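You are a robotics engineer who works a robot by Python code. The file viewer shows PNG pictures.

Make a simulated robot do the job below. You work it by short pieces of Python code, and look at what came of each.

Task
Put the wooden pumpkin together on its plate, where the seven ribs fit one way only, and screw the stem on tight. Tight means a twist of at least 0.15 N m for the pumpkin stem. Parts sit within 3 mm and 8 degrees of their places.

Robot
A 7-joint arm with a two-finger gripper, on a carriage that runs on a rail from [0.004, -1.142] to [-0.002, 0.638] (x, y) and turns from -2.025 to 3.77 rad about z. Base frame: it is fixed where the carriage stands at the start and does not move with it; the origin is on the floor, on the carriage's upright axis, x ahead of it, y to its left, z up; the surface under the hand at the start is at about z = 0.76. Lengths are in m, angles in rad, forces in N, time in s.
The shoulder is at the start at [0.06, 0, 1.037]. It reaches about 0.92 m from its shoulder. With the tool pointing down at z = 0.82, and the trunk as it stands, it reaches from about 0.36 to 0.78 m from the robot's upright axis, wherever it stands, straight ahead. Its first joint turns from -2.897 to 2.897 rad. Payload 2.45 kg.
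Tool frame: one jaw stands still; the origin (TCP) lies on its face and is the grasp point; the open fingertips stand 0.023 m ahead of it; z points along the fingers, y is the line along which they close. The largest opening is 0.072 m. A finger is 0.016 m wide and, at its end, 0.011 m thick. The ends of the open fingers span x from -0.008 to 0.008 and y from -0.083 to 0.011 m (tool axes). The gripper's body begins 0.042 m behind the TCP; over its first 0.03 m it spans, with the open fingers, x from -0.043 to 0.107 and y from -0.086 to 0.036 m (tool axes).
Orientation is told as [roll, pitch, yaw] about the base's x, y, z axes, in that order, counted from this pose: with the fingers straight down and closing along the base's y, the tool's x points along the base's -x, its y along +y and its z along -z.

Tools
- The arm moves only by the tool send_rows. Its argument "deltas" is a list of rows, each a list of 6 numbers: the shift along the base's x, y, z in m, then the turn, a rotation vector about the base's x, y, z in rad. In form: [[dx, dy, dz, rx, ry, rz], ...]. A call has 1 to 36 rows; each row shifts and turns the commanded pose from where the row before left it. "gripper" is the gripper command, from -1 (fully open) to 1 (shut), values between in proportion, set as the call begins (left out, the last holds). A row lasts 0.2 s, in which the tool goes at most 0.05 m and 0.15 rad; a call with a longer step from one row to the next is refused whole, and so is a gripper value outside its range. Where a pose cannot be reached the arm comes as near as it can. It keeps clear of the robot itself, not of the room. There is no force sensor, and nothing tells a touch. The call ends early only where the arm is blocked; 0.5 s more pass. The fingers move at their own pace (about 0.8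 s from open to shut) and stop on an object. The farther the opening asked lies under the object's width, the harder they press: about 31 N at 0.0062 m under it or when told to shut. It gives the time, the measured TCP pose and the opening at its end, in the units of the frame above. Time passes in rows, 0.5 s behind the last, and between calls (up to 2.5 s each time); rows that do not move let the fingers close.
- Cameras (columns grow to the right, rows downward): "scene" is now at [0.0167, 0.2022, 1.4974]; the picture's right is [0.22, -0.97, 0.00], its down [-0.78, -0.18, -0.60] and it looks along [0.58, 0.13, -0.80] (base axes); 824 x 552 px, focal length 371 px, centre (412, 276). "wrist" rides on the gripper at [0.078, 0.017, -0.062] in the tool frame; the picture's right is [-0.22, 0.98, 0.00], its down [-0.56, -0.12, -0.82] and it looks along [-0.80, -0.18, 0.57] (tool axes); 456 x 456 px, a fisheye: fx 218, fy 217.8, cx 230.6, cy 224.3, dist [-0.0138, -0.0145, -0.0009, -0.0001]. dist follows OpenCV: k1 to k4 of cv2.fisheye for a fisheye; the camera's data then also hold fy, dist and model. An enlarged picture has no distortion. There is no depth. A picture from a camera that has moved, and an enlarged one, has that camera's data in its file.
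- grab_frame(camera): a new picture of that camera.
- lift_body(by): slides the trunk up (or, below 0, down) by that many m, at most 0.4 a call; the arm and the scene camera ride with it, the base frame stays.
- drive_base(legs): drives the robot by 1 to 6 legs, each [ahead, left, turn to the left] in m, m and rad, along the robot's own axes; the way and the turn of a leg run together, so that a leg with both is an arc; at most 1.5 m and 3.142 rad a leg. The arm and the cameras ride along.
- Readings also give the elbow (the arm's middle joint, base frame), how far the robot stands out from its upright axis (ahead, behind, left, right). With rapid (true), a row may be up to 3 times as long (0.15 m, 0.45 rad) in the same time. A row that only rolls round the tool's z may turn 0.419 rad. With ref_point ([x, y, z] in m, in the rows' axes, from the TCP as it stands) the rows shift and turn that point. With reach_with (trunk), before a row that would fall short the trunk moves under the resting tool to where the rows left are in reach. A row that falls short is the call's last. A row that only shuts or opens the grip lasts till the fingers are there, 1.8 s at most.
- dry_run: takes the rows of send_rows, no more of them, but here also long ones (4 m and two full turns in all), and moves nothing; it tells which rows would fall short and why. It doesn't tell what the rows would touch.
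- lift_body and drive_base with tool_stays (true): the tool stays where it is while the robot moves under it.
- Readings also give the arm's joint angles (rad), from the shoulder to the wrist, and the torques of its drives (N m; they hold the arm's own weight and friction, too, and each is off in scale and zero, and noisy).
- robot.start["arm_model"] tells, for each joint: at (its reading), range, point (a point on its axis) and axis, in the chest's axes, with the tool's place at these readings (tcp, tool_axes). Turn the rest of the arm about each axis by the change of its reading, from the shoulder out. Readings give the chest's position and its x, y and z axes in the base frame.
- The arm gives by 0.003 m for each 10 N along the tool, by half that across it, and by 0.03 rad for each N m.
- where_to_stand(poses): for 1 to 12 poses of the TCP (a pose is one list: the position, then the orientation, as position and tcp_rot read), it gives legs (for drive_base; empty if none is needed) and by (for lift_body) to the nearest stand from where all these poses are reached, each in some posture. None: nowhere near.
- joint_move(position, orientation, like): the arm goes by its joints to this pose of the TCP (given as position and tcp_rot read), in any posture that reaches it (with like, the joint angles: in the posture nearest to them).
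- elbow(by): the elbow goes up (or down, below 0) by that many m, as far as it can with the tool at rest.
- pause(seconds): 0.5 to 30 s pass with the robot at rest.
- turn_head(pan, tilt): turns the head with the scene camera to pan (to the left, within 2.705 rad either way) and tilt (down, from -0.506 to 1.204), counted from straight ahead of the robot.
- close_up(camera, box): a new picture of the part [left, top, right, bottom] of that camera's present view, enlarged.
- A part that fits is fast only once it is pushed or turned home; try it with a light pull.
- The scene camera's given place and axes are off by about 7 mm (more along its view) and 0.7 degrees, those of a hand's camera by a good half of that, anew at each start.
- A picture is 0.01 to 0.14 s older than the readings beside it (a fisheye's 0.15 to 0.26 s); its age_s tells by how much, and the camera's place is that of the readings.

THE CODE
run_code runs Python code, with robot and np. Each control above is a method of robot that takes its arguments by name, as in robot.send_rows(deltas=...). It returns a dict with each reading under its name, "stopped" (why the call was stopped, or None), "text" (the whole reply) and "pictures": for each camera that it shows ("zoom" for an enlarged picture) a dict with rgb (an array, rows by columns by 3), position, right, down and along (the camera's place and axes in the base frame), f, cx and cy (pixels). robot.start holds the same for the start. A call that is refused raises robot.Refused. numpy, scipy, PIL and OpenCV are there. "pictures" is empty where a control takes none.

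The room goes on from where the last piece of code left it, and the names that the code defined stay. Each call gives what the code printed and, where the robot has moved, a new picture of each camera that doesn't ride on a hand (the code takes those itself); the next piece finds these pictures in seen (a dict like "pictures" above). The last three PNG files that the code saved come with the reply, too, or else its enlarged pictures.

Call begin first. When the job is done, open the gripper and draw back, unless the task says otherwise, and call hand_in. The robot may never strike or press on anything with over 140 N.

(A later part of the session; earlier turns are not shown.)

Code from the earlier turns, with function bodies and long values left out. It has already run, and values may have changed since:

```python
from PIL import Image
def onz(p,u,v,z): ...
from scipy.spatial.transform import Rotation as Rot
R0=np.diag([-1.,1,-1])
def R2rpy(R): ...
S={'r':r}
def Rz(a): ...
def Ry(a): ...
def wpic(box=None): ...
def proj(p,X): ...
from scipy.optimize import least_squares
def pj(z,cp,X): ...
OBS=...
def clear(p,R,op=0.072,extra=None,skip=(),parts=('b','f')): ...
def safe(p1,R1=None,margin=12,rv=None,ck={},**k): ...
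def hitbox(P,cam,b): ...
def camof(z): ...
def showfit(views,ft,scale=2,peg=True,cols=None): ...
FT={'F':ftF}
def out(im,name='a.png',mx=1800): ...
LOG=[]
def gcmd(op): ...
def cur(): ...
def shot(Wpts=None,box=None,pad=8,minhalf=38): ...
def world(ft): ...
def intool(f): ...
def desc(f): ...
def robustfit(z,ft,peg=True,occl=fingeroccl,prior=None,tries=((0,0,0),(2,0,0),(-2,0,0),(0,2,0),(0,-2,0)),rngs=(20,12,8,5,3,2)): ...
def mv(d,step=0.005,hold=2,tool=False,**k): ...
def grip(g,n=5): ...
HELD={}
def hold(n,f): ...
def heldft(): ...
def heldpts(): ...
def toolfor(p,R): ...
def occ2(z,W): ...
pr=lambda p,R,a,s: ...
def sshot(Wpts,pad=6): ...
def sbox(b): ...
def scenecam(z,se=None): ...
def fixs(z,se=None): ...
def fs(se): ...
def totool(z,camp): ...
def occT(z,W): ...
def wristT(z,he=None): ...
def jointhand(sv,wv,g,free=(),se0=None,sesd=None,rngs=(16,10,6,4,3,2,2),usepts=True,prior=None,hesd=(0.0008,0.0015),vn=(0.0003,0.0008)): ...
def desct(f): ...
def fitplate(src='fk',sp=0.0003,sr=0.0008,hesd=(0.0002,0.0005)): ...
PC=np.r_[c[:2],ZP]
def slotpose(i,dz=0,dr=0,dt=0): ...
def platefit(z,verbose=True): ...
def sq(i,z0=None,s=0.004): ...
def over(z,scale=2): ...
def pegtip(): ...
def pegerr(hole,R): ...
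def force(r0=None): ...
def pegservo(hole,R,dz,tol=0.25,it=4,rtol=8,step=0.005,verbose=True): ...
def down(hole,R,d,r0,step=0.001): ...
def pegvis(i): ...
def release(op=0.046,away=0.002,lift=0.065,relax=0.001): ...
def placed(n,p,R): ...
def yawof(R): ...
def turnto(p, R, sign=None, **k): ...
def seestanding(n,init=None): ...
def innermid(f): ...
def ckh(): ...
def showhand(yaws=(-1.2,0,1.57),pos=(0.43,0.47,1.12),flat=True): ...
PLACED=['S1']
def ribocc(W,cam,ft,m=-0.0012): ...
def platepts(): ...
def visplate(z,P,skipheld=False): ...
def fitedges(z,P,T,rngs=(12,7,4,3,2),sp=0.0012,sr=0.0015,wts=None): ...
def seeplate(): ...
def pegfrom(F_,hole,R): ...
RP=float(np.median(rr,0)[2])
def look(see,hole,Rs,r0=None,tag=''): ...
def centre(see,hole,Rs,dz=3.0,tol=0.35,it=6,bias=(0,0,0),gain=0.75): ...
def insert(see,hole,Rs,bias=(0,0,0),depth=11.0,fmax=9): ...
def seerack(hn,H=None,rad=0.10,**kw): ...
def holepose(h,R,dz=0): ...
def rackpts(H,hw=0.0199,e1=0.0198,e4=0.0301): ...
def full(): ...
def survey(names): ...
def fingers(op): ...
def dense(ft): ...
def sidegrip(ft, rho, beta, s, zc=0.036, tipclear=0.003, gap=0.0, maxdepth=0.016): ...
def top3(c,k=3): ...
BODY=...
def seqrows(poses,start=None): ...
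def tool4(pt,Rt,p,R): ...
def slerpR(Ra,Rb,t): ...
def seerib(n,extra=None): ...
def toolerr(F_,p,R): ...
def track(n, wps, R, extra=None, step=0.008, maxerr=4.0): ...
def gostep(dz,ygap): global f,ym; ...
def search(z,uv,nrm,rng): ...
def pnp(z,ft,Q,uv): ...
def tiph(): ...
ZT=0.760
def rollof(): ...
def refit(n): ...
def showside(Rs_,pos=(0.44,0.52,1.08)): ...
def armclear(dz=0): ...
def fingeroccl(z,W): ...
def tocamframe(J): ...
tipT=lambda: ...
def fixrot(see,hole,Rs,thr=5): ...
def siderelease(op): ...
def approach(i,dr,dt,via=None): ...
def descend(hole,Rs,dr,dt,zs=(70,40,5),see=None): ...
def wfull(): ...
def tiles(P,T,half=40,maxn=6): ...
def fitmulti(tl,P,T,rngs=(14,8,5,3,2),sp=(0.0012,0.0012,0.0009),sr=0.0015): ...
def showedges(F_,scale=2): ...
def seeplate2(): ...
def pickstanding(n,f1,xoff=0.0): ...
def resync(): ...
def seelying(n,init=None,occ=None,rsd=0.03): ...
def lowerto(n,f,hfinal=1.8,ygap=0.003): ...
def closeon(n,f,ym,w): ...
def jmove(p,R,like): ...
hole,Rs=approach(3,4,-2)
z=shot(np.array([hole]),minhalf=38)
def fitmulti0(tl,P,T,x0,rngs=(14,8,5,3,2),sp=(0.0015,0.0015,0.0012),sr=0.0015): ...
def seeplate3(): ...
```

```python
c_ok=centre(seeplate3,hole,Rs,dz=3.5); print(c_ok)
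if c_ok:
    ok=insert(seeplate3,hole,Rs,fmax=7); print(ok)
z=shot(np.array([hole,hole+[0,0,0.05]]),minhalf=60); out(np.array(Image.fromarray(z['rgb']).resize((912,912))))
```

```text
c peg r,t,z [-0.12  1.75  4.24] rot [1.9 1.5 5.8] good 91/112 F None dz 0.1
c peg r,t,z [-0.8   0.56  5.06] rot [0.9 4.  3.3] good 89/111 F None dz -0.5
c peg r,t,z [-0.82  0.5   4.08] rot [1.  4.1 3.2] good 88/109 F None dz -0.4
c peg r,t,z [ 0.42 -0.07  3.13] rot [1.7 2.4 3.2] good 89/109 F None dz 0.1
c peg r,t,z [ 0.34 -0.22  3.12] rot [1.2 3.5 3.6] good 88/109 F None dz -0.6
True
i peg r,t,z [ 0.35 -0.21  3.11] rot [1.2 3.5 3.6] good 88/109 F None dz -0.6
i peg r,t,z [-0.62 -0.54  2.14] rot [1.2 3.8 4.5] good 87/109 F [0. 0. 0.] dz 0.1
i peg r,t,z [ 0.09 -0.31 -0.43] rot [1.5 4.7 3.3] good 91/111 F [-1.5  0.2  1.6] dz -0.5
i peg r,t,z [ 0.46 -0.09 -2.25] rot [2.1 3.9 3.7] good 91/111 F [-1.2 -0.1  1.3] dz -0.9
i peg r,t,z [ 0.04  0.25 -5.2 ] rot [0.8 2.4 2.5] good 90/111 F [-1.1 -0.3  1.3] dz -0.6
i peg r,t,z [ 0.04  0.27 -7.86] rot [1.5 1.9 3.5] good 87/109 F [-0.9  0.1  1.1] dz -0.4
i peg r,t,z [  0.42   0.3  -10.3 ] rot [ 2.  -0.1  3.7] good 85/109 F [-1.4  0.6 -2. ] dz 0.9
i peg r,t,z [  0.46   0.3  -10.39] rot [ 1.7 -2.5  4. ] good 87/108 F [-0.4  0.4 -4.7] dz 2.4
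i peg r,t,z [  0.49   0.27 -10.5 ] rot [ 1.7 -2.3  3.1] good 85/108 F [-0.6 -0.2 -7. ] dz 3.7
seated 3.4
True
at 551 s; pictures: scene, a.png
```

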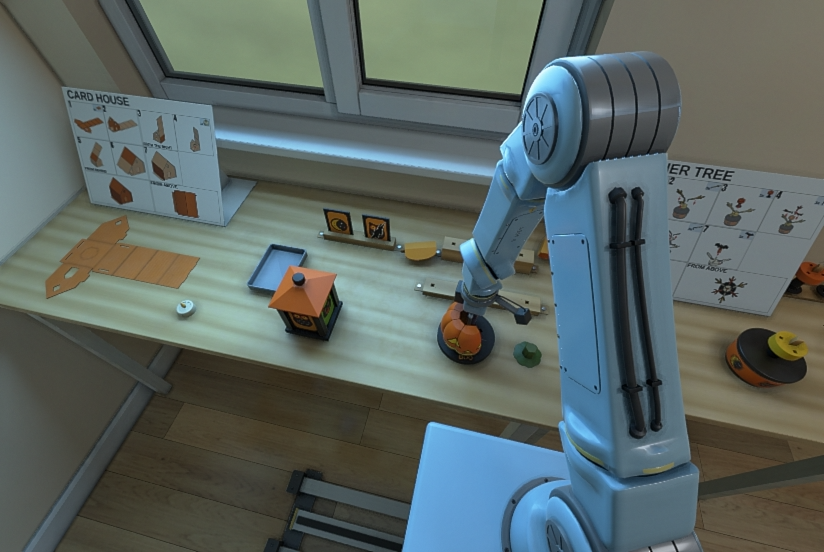

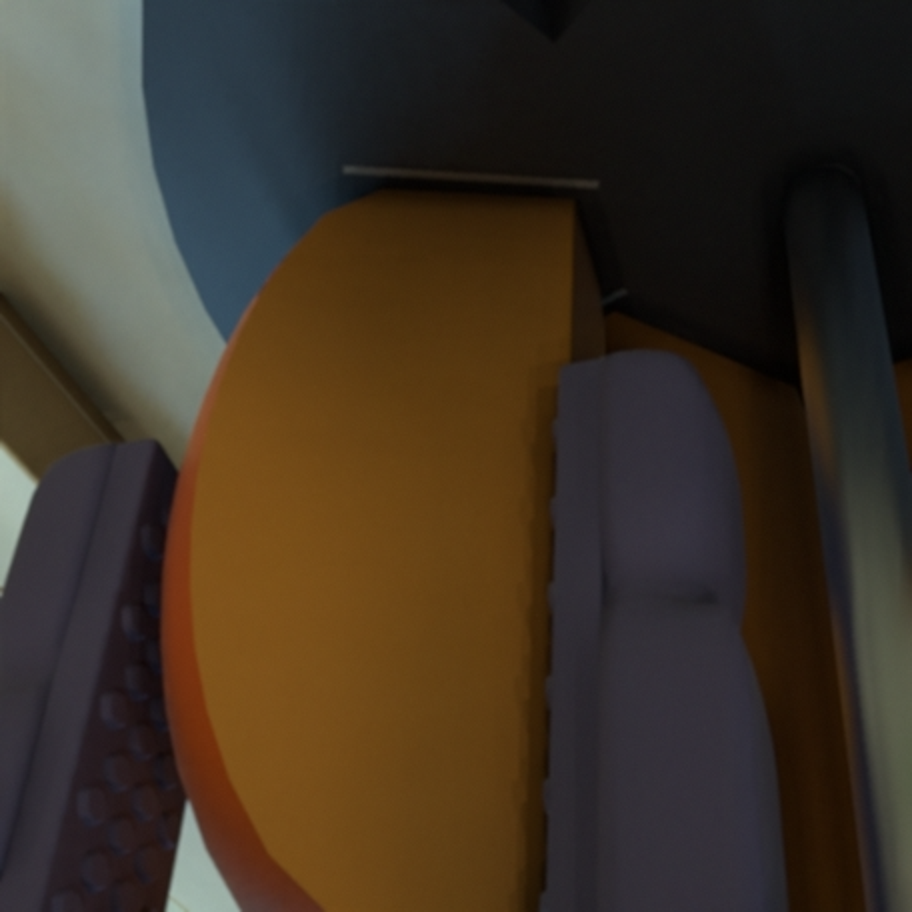

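```python
release(op=0.047,away=0.0018,relax=0.003); placed('F',*slotpose(3)); PLACED.append('F'); mv([0,0,0.05],step=0.025,hold=2)
W=np.vstack([world(FT[n]) for n in PLACED]); z=shot(W); 
ims=[showfit([z],FT[n],peg=False) for n in ['F']]
out(np.hstack([np.array(Image.fromarray(z['rgb']).resize((912,912))),ims[0]]))
print(BODY.min(0),BODY.max(0))
```

```text
opening 0.0469
[-0.0518 -0.076  -0.22  ] [ 0.107   0.0519 -0.042 ]
at 556 s; pictures: scene, a.png
```

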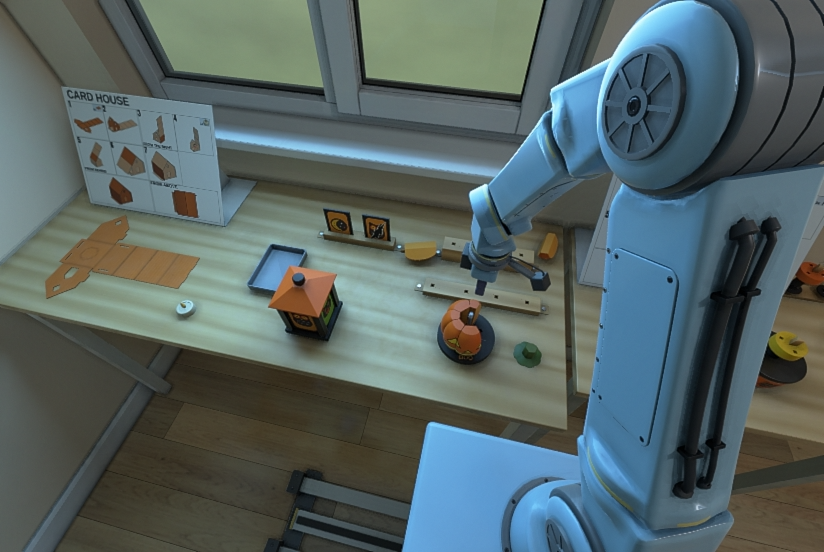

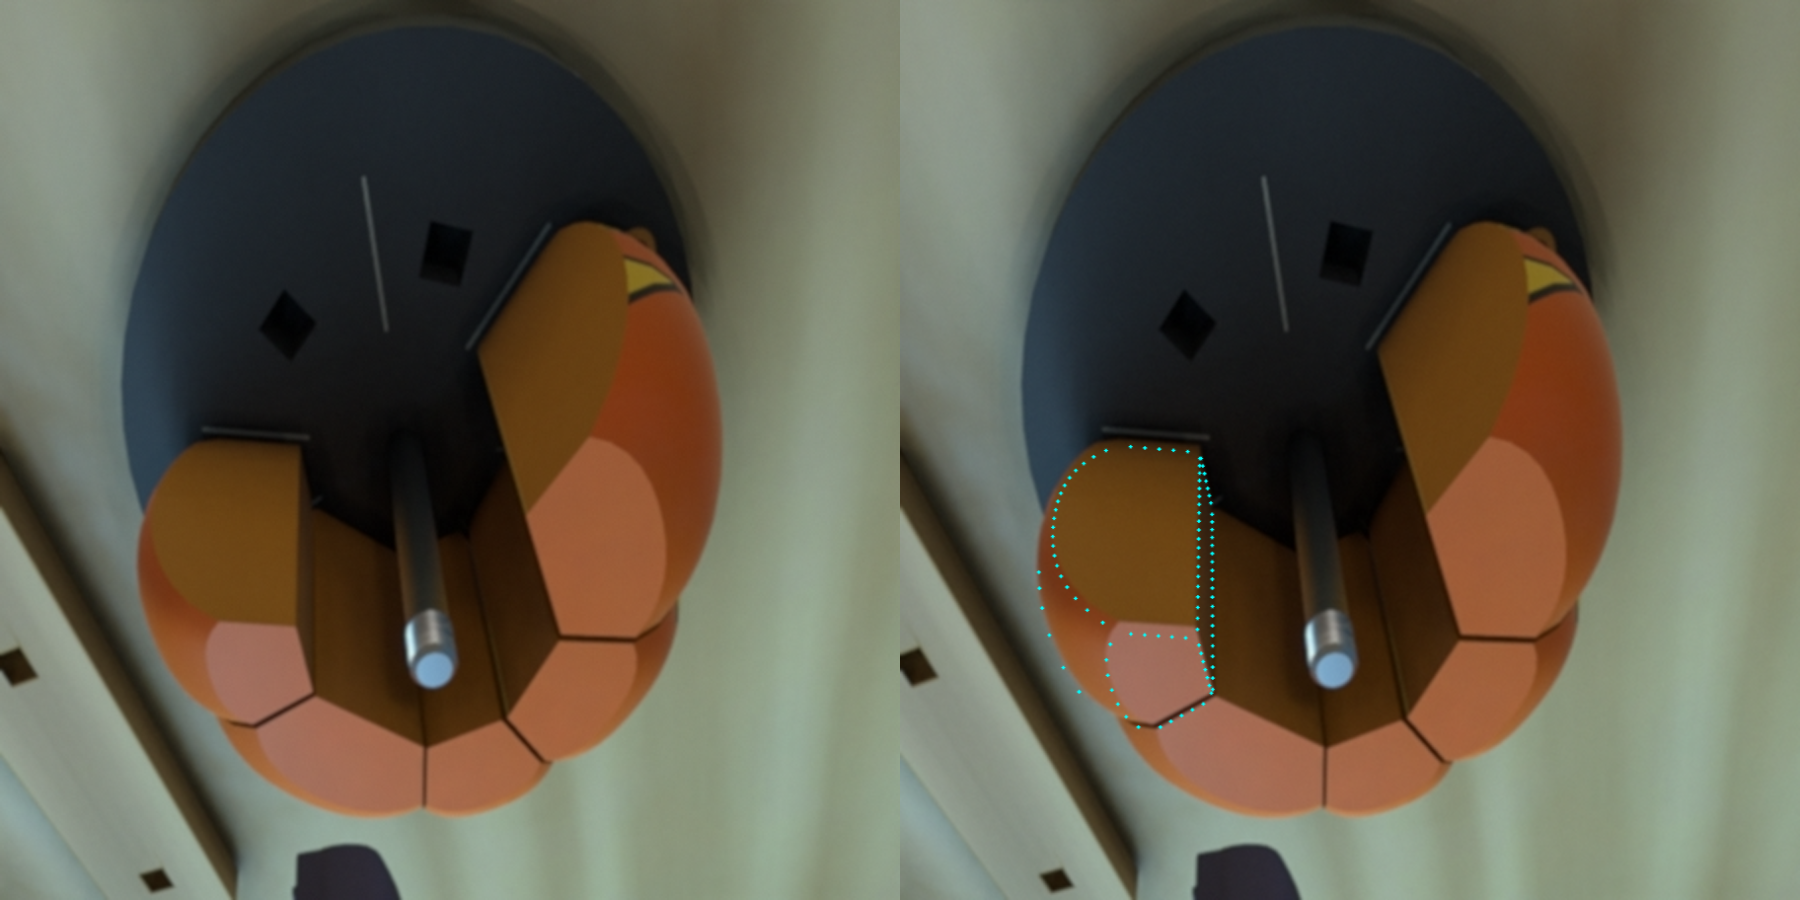

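```python
ft=FT['Rr']; res=[]
for rho in range(-28,29,4):
    for beta in (10,15,20,25,30):
        for s in (-1,1):
            p,R,w,dep=sidegrip(ft,np.radians(rho),np.radians(beta),s)
            if (ft['R'].T@R[:,0])[2]<0: continue
            c=clear(p+R[:,1]*0.003,R,op=w+0.010,skip=('Rr','table')); ct=clear(p,R,op=w+0.01,parts=('b',))['table']
            res.append((round(min(c.values())*1000,1),rho,beta,s,round(w*1000,1),round(dep*1000,1),top3(c),round(ct*1000)))
for r_ in sorted(res,reverse=True)[:25]: print(r_)
print(ft['a'],np.degrees(ft['a']))
```

```text
(11.5, -12, 15, -1, np.float64(39.5), np.float64(8.1), {'rackB': 11.5, 'board1': 15.0, 'board2': 15.0}, 53)
(11.1, -12, 10, -1, np.float64(39.5), np.float64(8.7), {'sill': 11.1, 'board1': 13.7, 'board2': 13.7}, 62)
(10.2, -16, 15, -1, np.float64(38.8), np.float64(9.2), {'board1': 10.2, 'board2': 10.2, 'board3': 10.2}, 56)
(9.3, -8, 15, -1, np.float64(40.0), np.float64(4.5), {'rackB': 9.3, 'board1': 20.3, 'board2': 20.3}, 51)
(8.9, -8, 10, -1, np.float64(40.0), np.float64(5.2), {'sill': 8.9, 'rackB': 17.1, 'board1': 18.7}, 60)
(8.8, -16, 20, -1, np.float64(38.8), np.float64(8.7), {'rackB': 8.8, 'board1': 11.5, 'board2': 11.5}, 46)
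(8.8, -16, 10, -1, np.float64(38.8), np.float64(9.8), {'board2': 8.8, 'board3': 8.8, 'board1': 8.8}, 65)
(7.6, -20, 25, -1, np.float64(38.0), np.float64(6.9), {'rackB': 7.6, 'board2': 7.9, 'board1': 7.9}, 40)
(7.0, -4, 15, -1, np.float64(40.3), np.float64(0.9), {'rackB': 7.0, 'sill': 20.9, 'board1': 25.9}, 49)
(6.7, -4, 10, -1, np.float64(40.3), np.float64(1.6), {'sill': 6.7, 'rackB': 14.6, 'board1': 24.2}, 58)
(5.8, -20, 20, -1, np.float64(38.0), np.float64(7.3), {'board2': 5.8, 'board1': 6.0, 'board3': 6.2}, 50)
(5.0, 0, 15, -1, np.float64(40.4), np.float64(-2.7), {'rackB': 5.0, 'sill': 19.1, 'board0': 30.8}, 46)
(4.6, 0, 10, -1, np.float64(40.4), np.float64(-2.0), {'sill': 4.6, 'rackB': 11.7, 'board1': 30.1}, 55)
(4.4, -12, 20, -1, np.float64(39.5), np.float64(7.6), {'rackB': 4.4, 'board1': 16.4, 'board2': 16.4}, 43)
(3.8, -20, 15, -1, np.float64(38.0), np.float64(7.9), {'board2': 3.8, 'board3': 3.8, 'board1': 4.0}, 60)
(3.3, -24, 30, -1, np.float64(36.9), np.float64(5.0), {'board1': 3.3, 'board2': 3.3, 'rackB': 5.8}, 33)
(2.2, -8, 20, -1, np.float64(40.0), np.float64(3.9), {'rackB': 2.2, 'board1': 21.8, 'board2': 21.8}, 41)
(2.2, -16, 25, -1, np.float64(38.8), np.float64(8.2), {'rackB': 2.2, 'board1': 12.8, 'board2': 12.8}, 36)
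(2.1, 4, 10, -1, np.float64(40.3), np.float64(-2.8), {'sill': 2.1, 'rackB': 8.7, 'board0': 32.0}, 52)
(2.0, 4, 15, -1, np.float64(40.3), np.float64(-3.5), {'rackB': 2.0, 'sill': 16.7, 'board0': 32.5}, 43)
(2.0, -20, 10, -1, np.float64(38.0), np.float64(8.5), {'board1': 2.0, 'board2': 2.0, 'board3': 2.0}, 64)
(1.1, -20, 30, -1, np.float64(38.0), np.float64(6.4), {'rackB': 1.1, 'board1': 9.4, 'board2': 9.4}, 29)
(1.0, -24, 25, -1, np.float64(36.9), np.float64(5.5), {'board1': 1.0, 'board2': 1.0, 'board3': 3.6}, 43)
(0.9, -4, 20, -1, np.float64(40.3), np.float64(0.2), {'rackB': 0.9, 'board1': 27.6, 'board2': 27.6}, 39)
(-0.2, 8, 10, -1, np.float64(40.0), np.float64(-3.6), {'sill': -0.2, 'rackB': 5.4, 'board0': 34.1}, 49)
0.42263871507630474 24.215414632704377
at 556 s; pictures: none, as the robot has not moved
```

```python
pR,RR,w,dep=sidegrip(FT['Rr'],np.radians(-14),np.radians(13),-1); print(pR,R2rpy(RR),w,dep,top3(clear(pR+RR[:,1]*0.003,RR,op=w+0.010,skip=('Rr','table')),5))
grip(gcmd(w+0.011),1)
safe([0.50,0.30,1.02],Rz(0.5)@R0,ck=dict(op=0.05),quiet=True)
safe(pR+[-0.02,0,0.13],RR,ck=dict(op=0.05),hold=3); armclear(-0.13)
f,ym=seelying('Rr'); zf=wpic(); out(np.hstack([showfit([S['z']],f),np.array(Image.fromarray(zf['rgb']).resize((912,912)))]))
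```

```text
[0.6897 0.214  0.787 ] [ 0.0008 -0.1615 -0.2467] 0.03919251318367272 0.01006350538319002 {'board1': 12.0, 'board2': 12.0, 'board3': 12.0, 'rackB': 15.7, 'board4': 16.1}
opening 0.05
  clear {'rod': 59.7, 'F': 71.9, 'S3': 72.1, 'S1': 75.2}
  clear {'board3': 16.6, 'board2': 25.0, 'board4': 32.7, 'board1': 42.6}
t 560.6 p [0.6702, 0.2126, 0.9168] rpy [0.004, -0.161, -0.248] op 0.05 q [-0.279, 0.843, -0.382, 1.511, 0.169, 0.813, -0.204] stop None
  err mm,rad [ 0.4764 -1.4088 -0.233 ] [ 0.0032 -0.0003 -0.0008]
elbow [0.3782 0.2682 1.2797] wrist [0.6431 0.2188 1.0955] {'board3': 42.9, 'sill': 47.5, 'board4': 52.5}
score (103, 128) rms 0.42
  rib shift [ 0.4 -1.2 -0.6] rot [-0. -4. -6.] tool y range [-35.1   4.1] tip h 131.9
at 561 s; pictures: scene, a.png
```

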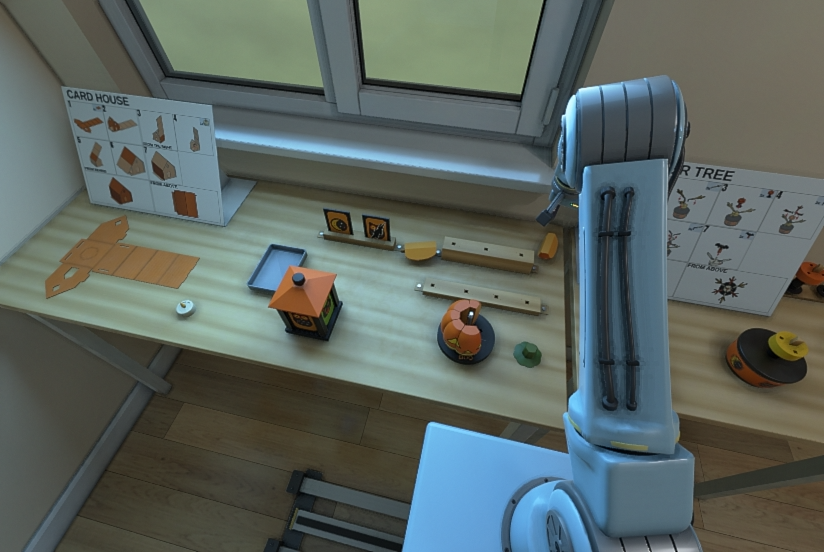

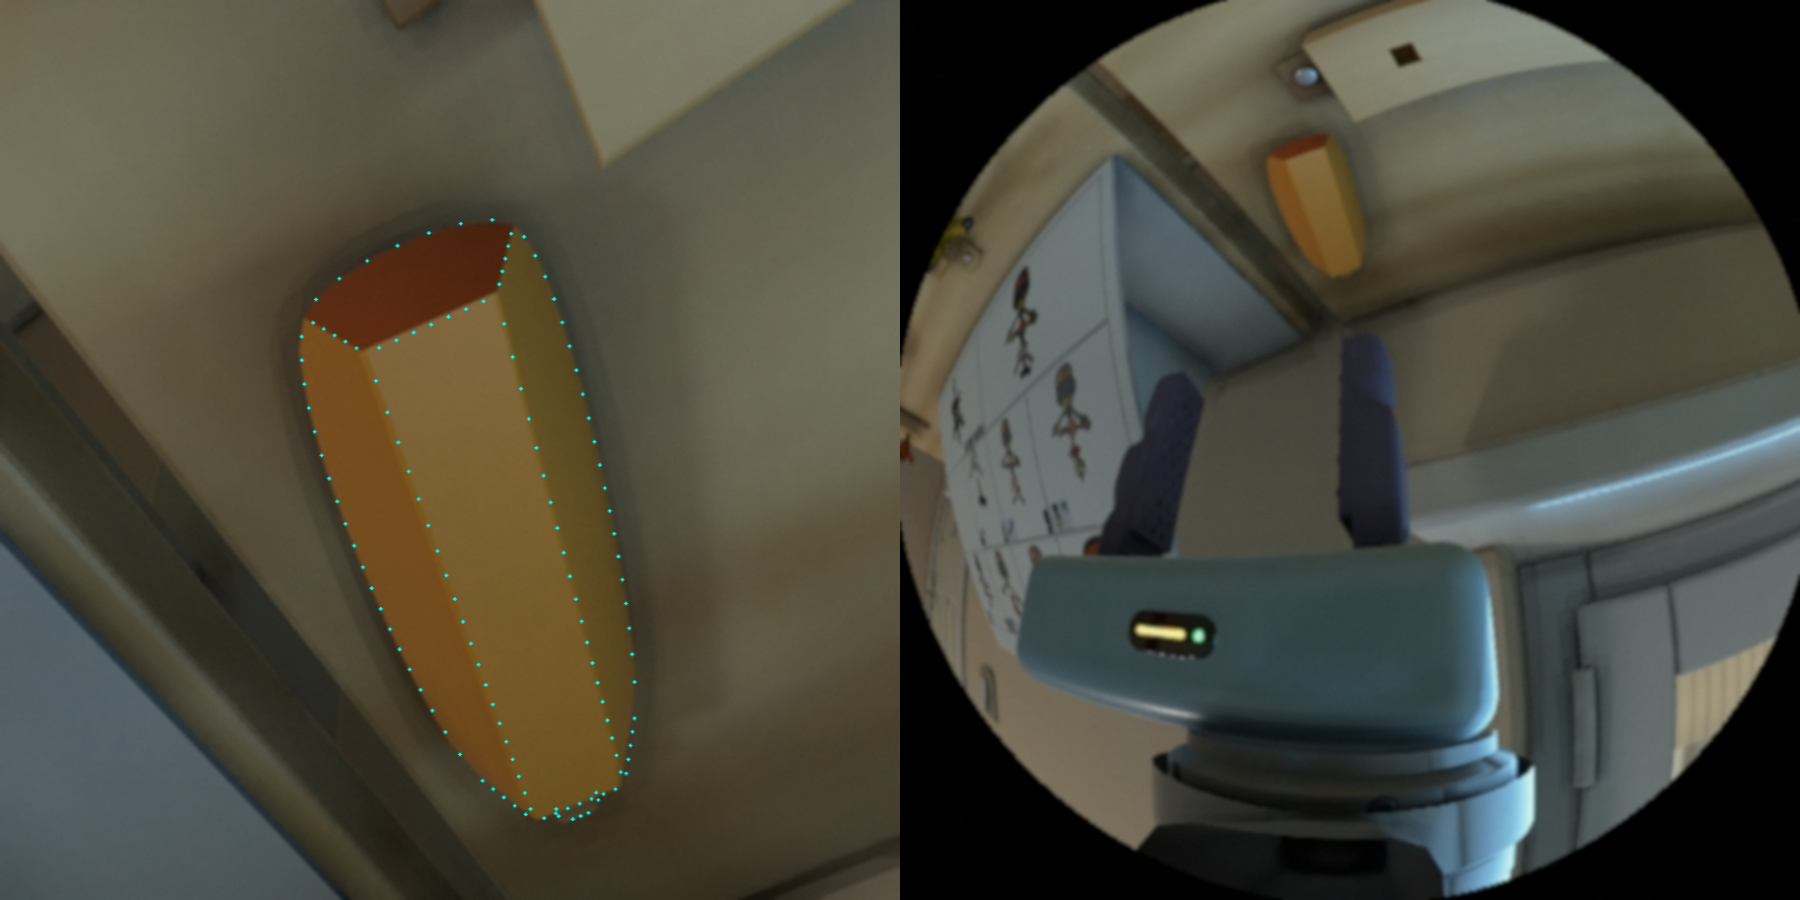

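```python
wf=wfull(); wf['rgb']=zf['rgb']
s_=456/900
for u,v in ((1113,157),(1310,333),(1228,372)):
    print(onz(wf,(u-900)*s_,v*s_,0.761))
segs=[(np.array([0.595,0.127,0.761]),np.array([0.725,0.127,1.0])),(np.array([0.595,0.127,0.761]),np.array([0.8,0.127,0.761])),(np.array([0.74,0.198,0.899]),np.array([0.74,0.5,0.899])),(np.array([0.74,0.198,0.932]),np.array([0.74,0.5,0.932])),(np.array([0.74,0.198,0.899]),np.array([0.82,0.198,0.899]))]
im=np.array(Image.fromarray(zf['rgb']).resize((1368,1368)))
import cv2
for a,b in segs:
    uv=proj(wf,np.linspace(a,b,30))*3
    for q in uv: cv2.circle(im,(int(q[0]),int(q[1])),2,(0,255,0),-1)
out(im)
```

```text
[0.6016 0.118  0.761 ]
[0.7883 0.1279 0.761 ]
[0.7937 0.0443 0.761 ]
at 561 s; pictures: a.png
```

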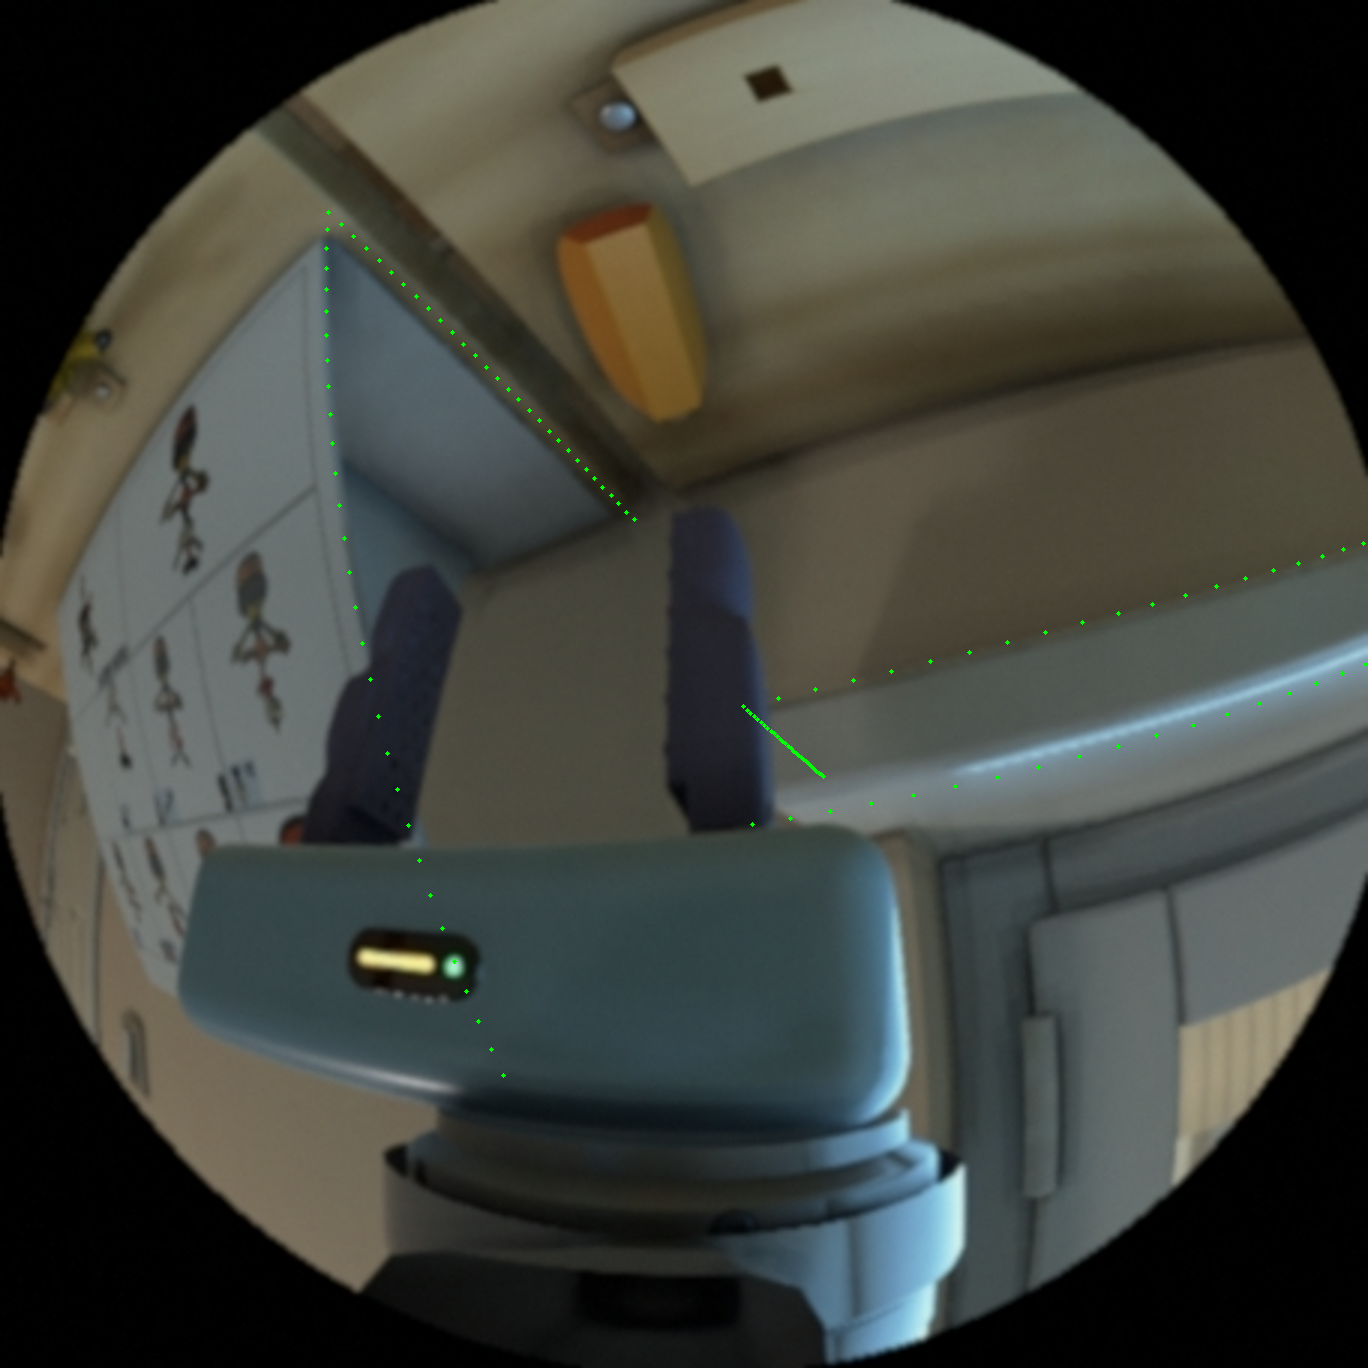

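```python
FT['Rr'].update(p=f['p'],R=f['R'])
pR,RR,w,dep=sidegrip(FT['Rr'],np.radians(-14),np.radians(13),-1); print(pR,R2rpy(RR),w,dep)
safe(pR+RR[:,1]*0.004+[-0.004,0,0.055],RR,ck=dict(op=0.05,skip=('Rr',)),margin=9,step=0.02,hold=3); armclear(-0.055)
f,ym=seelying('Rr',f)
pt,Rt_=intool(f); print('mid in tool',(pt+Rt_@[0.045,0,0.036])*1000)
out(showfit([S['z']],f))
```

```text
[0.69   0.2128 0.7874] [ 0.0073 -0.1579 -0.2489] 0.03919251318367272 0.009258039147520658
  clear {'board3': 9.8, 'board2': 10.9, 'sill': 14.2, 'board4': 18.2}
t 562.1 p [0.6876, 0.2173, 0.8429] rpy [0.004, -0.161, -0.248] op 0.05 q [-0.248, 0.991, -0.335, 1.445, 0.227, 0.71, -0.182] stop None
  err mm,rad [0.5832 0.6271 0.4825] [-0.0039 -0.0022  0.0004]
elbow [0.4117 0.2679 1.2284] wrist [0.6599 0.2226 1.0212] {'sill': 32.1, 'board3': 43.0, 'board4': 48.3}
score (76, 111) rms 0.43
  rib shift [ 0.3 -0.1 -0.8] rot [-2. -2. 12.] tool y range [-42.5  -3.4] tip h 57.7
mid in tool [  7.2502 -22.3705  71.5524]
at 562 s; pictures: scene, a.png
```

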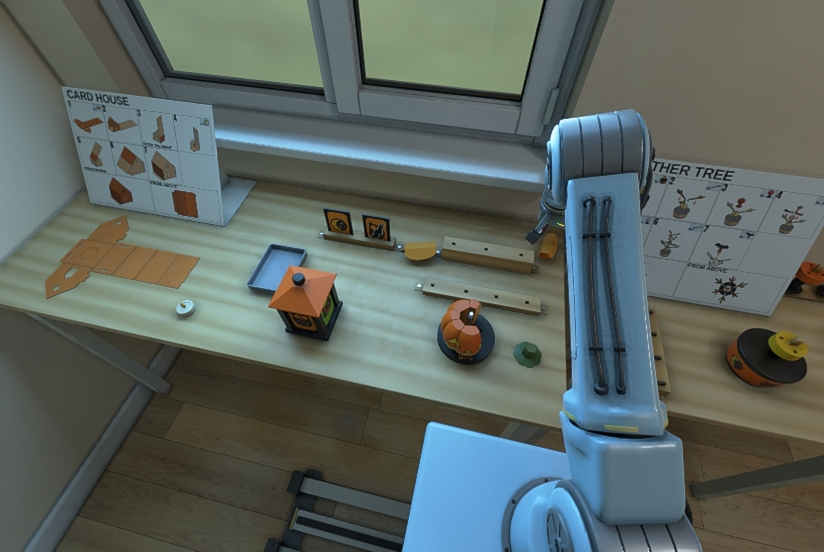

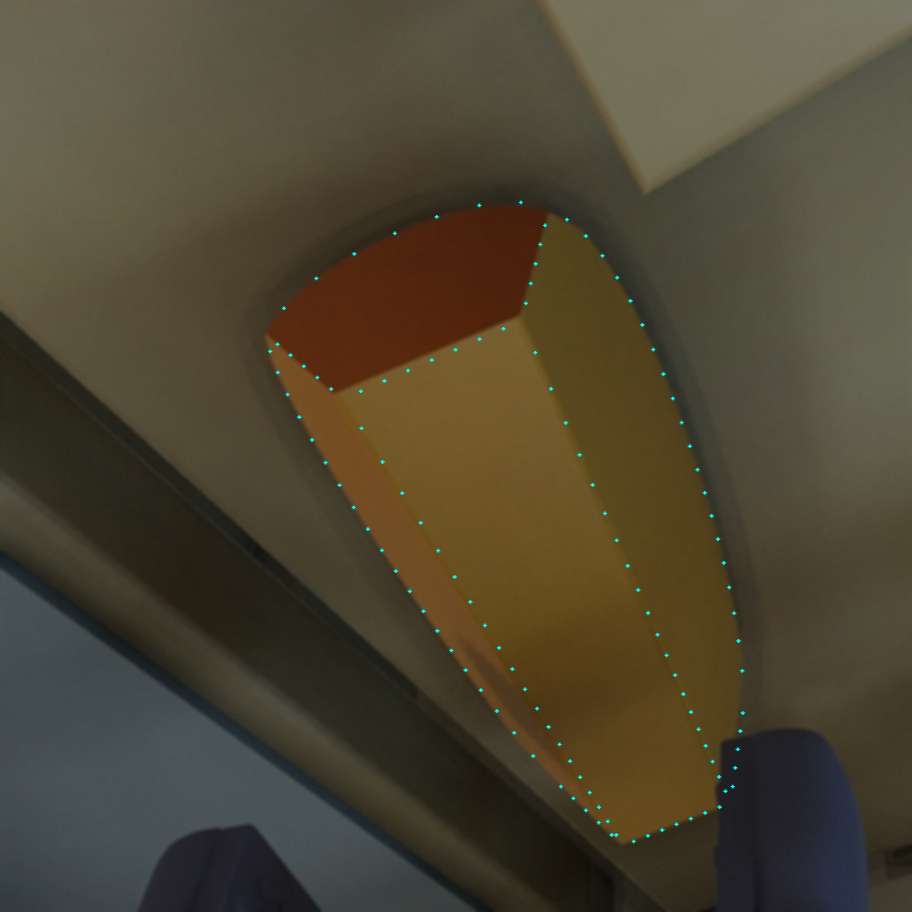

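```python
mv([0.003,0,-0.02],step=0.01,hold=0)
f,ym,r0=lowerto('Rr',f,hfinal=2.4)
pt,Rt_=intool(f); D=dense(f)@Rt_.T+pt; print('contacts',D[D[:,1].argmax()]*1000,D[D[:,1].argmin()]*1000, top3(clear(*cur(),op=0.05,skip=('Rr','table')),4))
out(showfit([S['z']],f))
```

```text
score (46, 79) rms 0.39
  rib shift [-2.3  1.1  0. ] rot [17. -9.  6.] tool y range [-43.6  -4.2] tip h 8.5
  tip 4.4 [-0.3 -0.1  0. ]
  tip 1.8 [ 0.6  0.3 -0.6]
score (40, 74) rms 0.33
  rib shift [-1.9  1.8 -0.9] rot [15. -6. -1.] tool y range [-41.8  -2.4] tip h 1.8
contacts [13.1933 -2.4489 19.7598] [ -3.5787 -41.794   14.4201] {'board1': 11.5, 'board2': 11.5, 'board3': 11.5, 'rackB': 14.9}
at 568 s; pictures: scene, a.png
```

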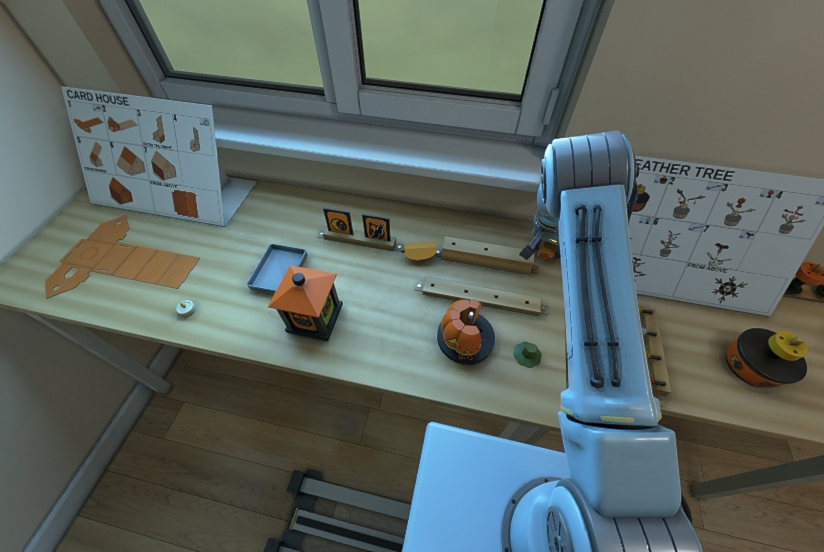

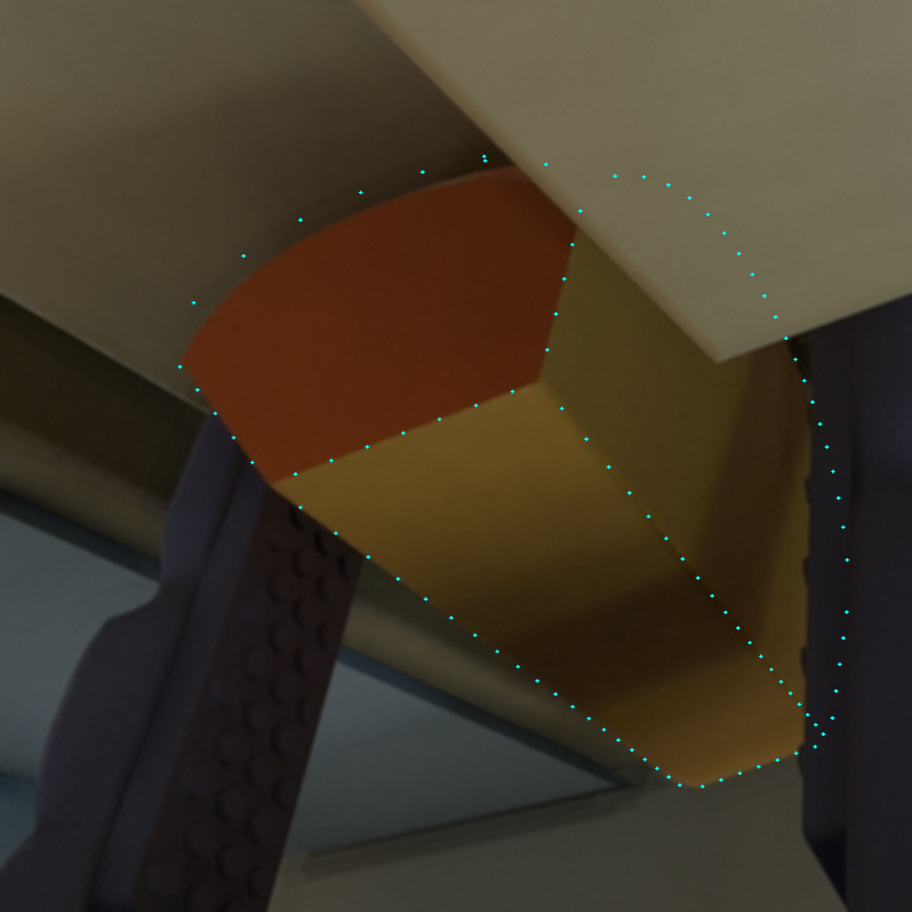

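```python
f,ym=seelying('Rr',None,occ='rackB',rsd=0.012)
pt,Rt_=intool(f); D=dense(f)@Rt_.T+pt; print('contacts',D[D[:,1].argmax()]*1000,D[D[:,1].argmin()]*1000)
m=np.abs(D[:,0])<0.008; E=D[m&(D[:,2]<0.023)]; print(E[E[:,1].argmax()]*1000,E[E[:,1].argmin()]*1000)
print('pad centre in rib frame',(Rt_.T@(np.array([0,0,0.016])-pt))*1000,(Rt_.T@(np.array([0,-0.04,0.012])-pt))*1000)
out(showfit([S['z']],f))
```

```text
score (42, 61) rms 0.38
  rib shift [-1.9  1.9 -0.8] rot [14. -5.  0.] tool y range [-41.7  -2.4] tip h 1.8
contacts [11.3541 -2.386  20.3303] [ -1.6603 -41.703   13.8755]
[ 7.5749 -2.4041 21.5141] [ -1.6603 -41.703   13.8755]
pad centre in rib frame [ 39.4963 -20.8541  33.4494] [45.3409 18.9176 33.6794]
at 568 s; pictures: a.png
```

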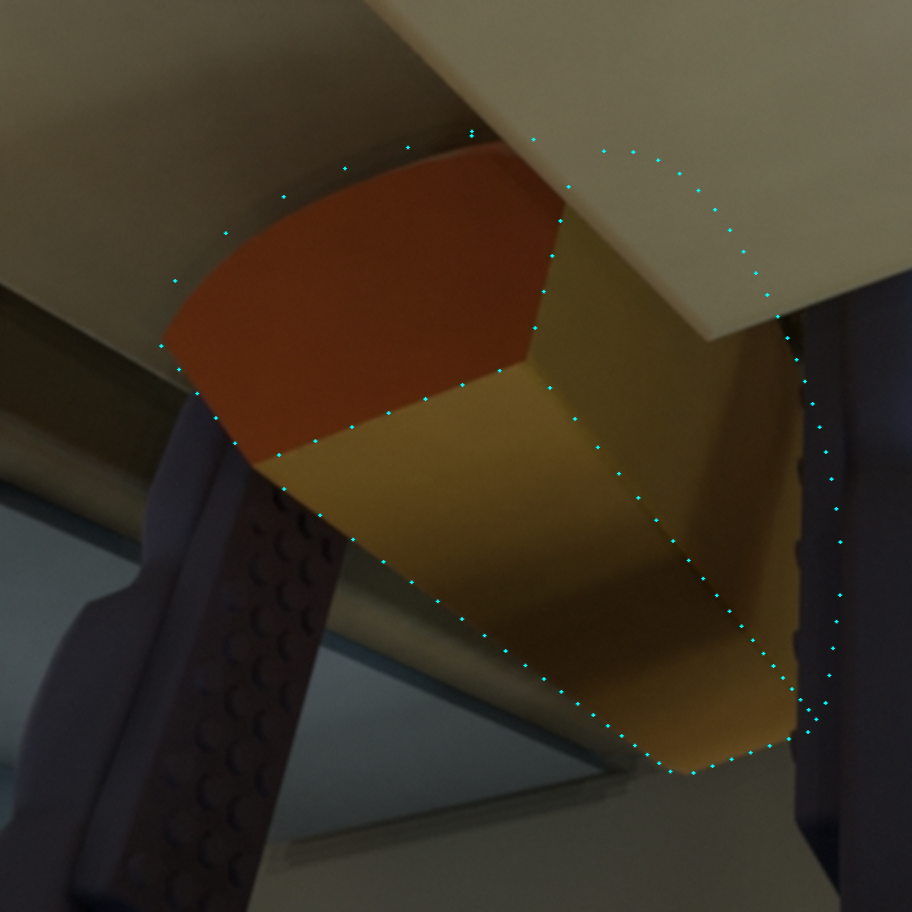

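```python
mv([-0.003,0.0007,0],hold=0)
mv([0,ym+0.0008,0],tool=True,hold=1); grip(gcmd(w+0.004),2); grip(gcmd(w-0.003),2); grip(1.0,3)
z=shot(world(f),pad=12)
oc=lambda z,W:fingeroccl(z,W)|hitbox(W,np.array(z['position']),OBS['rackB'])
best=None
for roll in (0,-0.09,-0.17):
    m=np.array([0.045,0,0.036]); Rr_=f['R']@Rz(-roll); g0=dict(f); g0['R']=Rr_; g0['p']=f['p']+f['R']@m-Rr_@m
    g_=robustfit(z,g0,occl=oc,rngs=(24,16,10,6,3,2))
    if best is None or g_['score'][0]>best['score'][0]: best=g_
hold('Rr',best); Pt=dense(best)@HELD['Rt'].T+HELD['pt']; print(Pt.min(0)*1000,Pt.max(0)*1000,'roll',rollof(),'tip',tiph(),force(r0))
out(showfit([z],best))
```

```text
opening 0.0434
opening 0.039
opening 0.039
score (39, 52) rms 0.42
score (38, 53) rms 0.38
score (39, 52) rms 0.43
[-41.3529 -36.4156 -17.6698] [38.3432  3.0566 28.9022] roll 167.54639346629048 tip 2.8 [-0.5  0.5 -0.5]
at 572 s; pictures: scene, a.png
```

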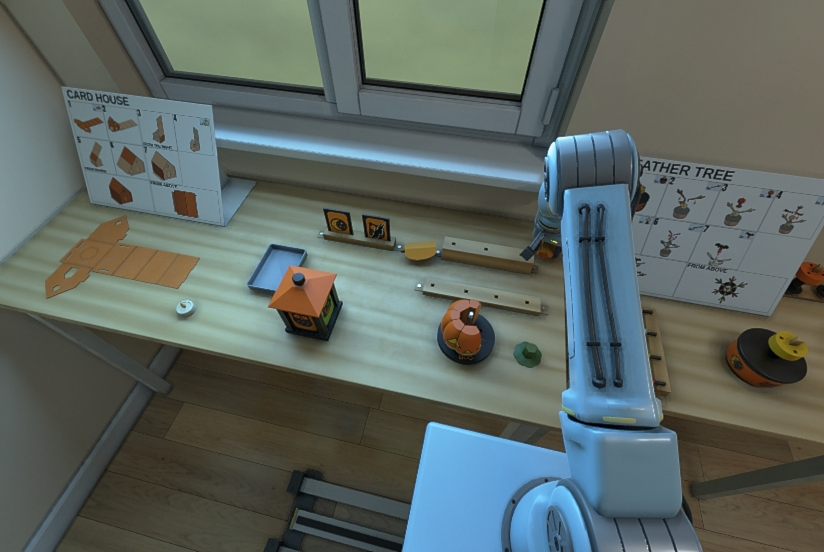

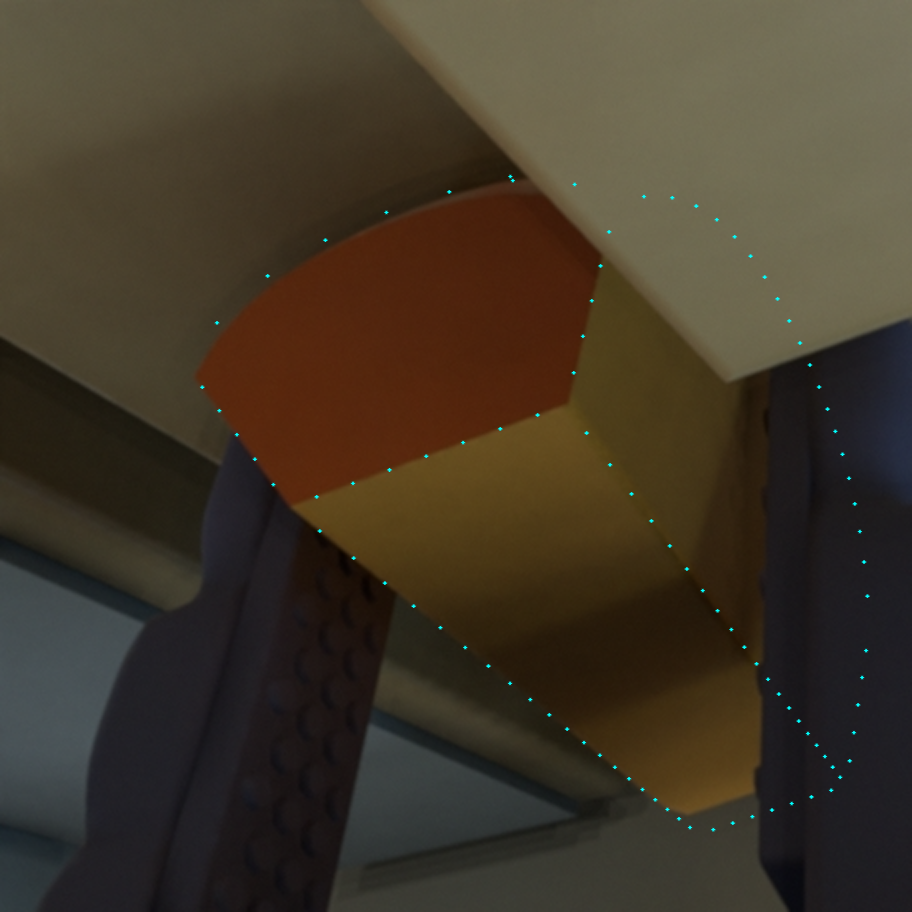

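```python
hold('Rr',f); HELD['pt']=HELD['pt']  # rough, refit below
m=np.array([0.045,0,0.036]); Pt=dense(f)@HELD['Rt'].T+HELD['pt']; HELD['pt']=HELD['pt']-[0,Pt[:,1].max()-0.0005,0]
mv([0,0,0.012],step=0.004,hold=2); print(S['r']['opening'])
pc,Rc=S['cmd']
safe(pc+[-0.004,0.003,0.05],ck=dict(op=0.039),margin=8,step=0.012,hold=0,quiet=True)
safe(pc+[-0.03,0.012,0.13],ck=ckh(),margin=8,step=0.02,hold=2,quiet=True); print(S['r']['opening'])
z2,g2=refit('Rr'); Pt=dense(g2)@HELD['Rt'].T+HELD['pt']; print(Pt.min(0)*1000,Pt.max(0)*1000)
out(showfit([z2],g2))
```

```text
0.039
  clear {'board1': 10.2, 'board2': 10.2, 'board3': 10.2, 'sill': 17.9}
  clear {'board3': 13.9, 'board2': 14.2, 'sill': 22.3, 'board4': 27.0}
0.039
score (38, 63) rms 0.5
moved [ -2. -26. -26.]
roll 165.4094534183487
[-42.8066 -37.7373 -16.7895] [36.9532  1.3865 30.0416]
at 576 s; pictures: scene, a.png
```

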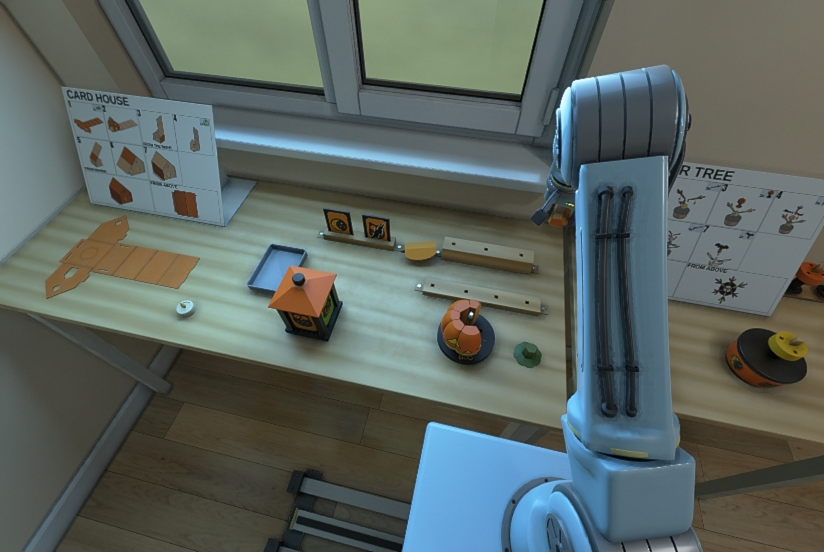

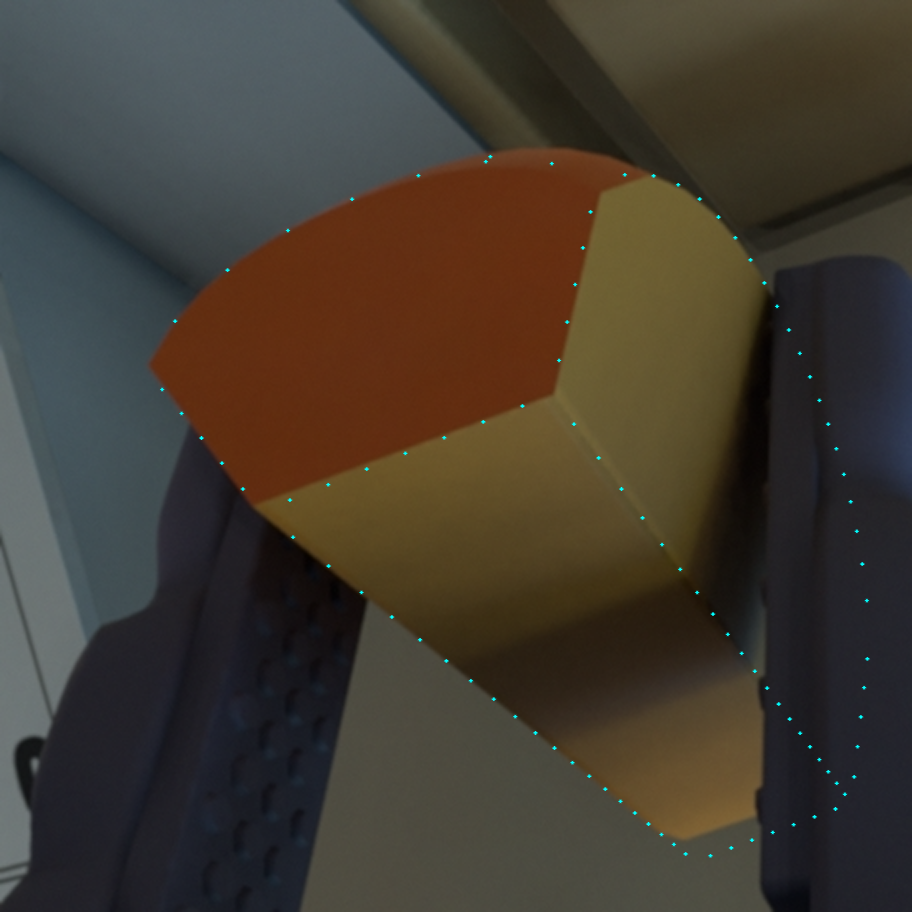

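```python
safe([0.56,0.30,1.02],ck=ckh(),quiet=True)
J=showside([Ry(0.75)@Rz(a)@R0 for a in (0.7,1.57,2.4)])
```

```text
clear {'sill': 47.4, 'board3': 56.7, 'board2': 59.5, 'board4': 64.6}
  clear {'sill': 158.0, 'lantern': 161.2, 'F': 169.1, 'S3': 172.0}
  clear {'lantern': 156.5, 'wall': 192.0, 'S3': 197.1, 'S1': 199.4}
  clear {'lantern': 154.6, 'wall': 192.0, 'S3': 202.7, 'S1': 205.4}
score (45, 63) rms 0.45
moved [-23.  -4.  -4.]
roll 166.65875461955798
inner top [ 32.481  -12.9405 -13.9036] inner bottom [-42.9922 -11.5645   1.4318] peg tip [-51.6107 -14.0447  14.706 ] rot mrad [ -918.2365 -1135.7253  1098.0199]
n [58, 115, 107, 48] rms 0.51 {} sd [0.66 0.5  0.77] [2.4 1.3 2.1] 
 se [-1.094   3.8554  1.0508 -7.954   1.2738  1.5282] dh [-0.692   0.1154  0.2951 -0.6525 -0.004   0.6031]
inner top [ 31.9667 -12.6544 -13.8075] inner bottom [-43.1348 -13.4708   3.2912] peg tip [-51.3649 -16.2092  16.7598] rot mrad [ -888.4086 -1133.3481  1128.7692]
[ 0.3752  0.0722  0.1432 -0.2855  0.1299 -0.261  -0.0548 -0.0942 -0.0641]
roll 166.94541574634388 0.039
at 584 s; pictures: scene, a.png
```

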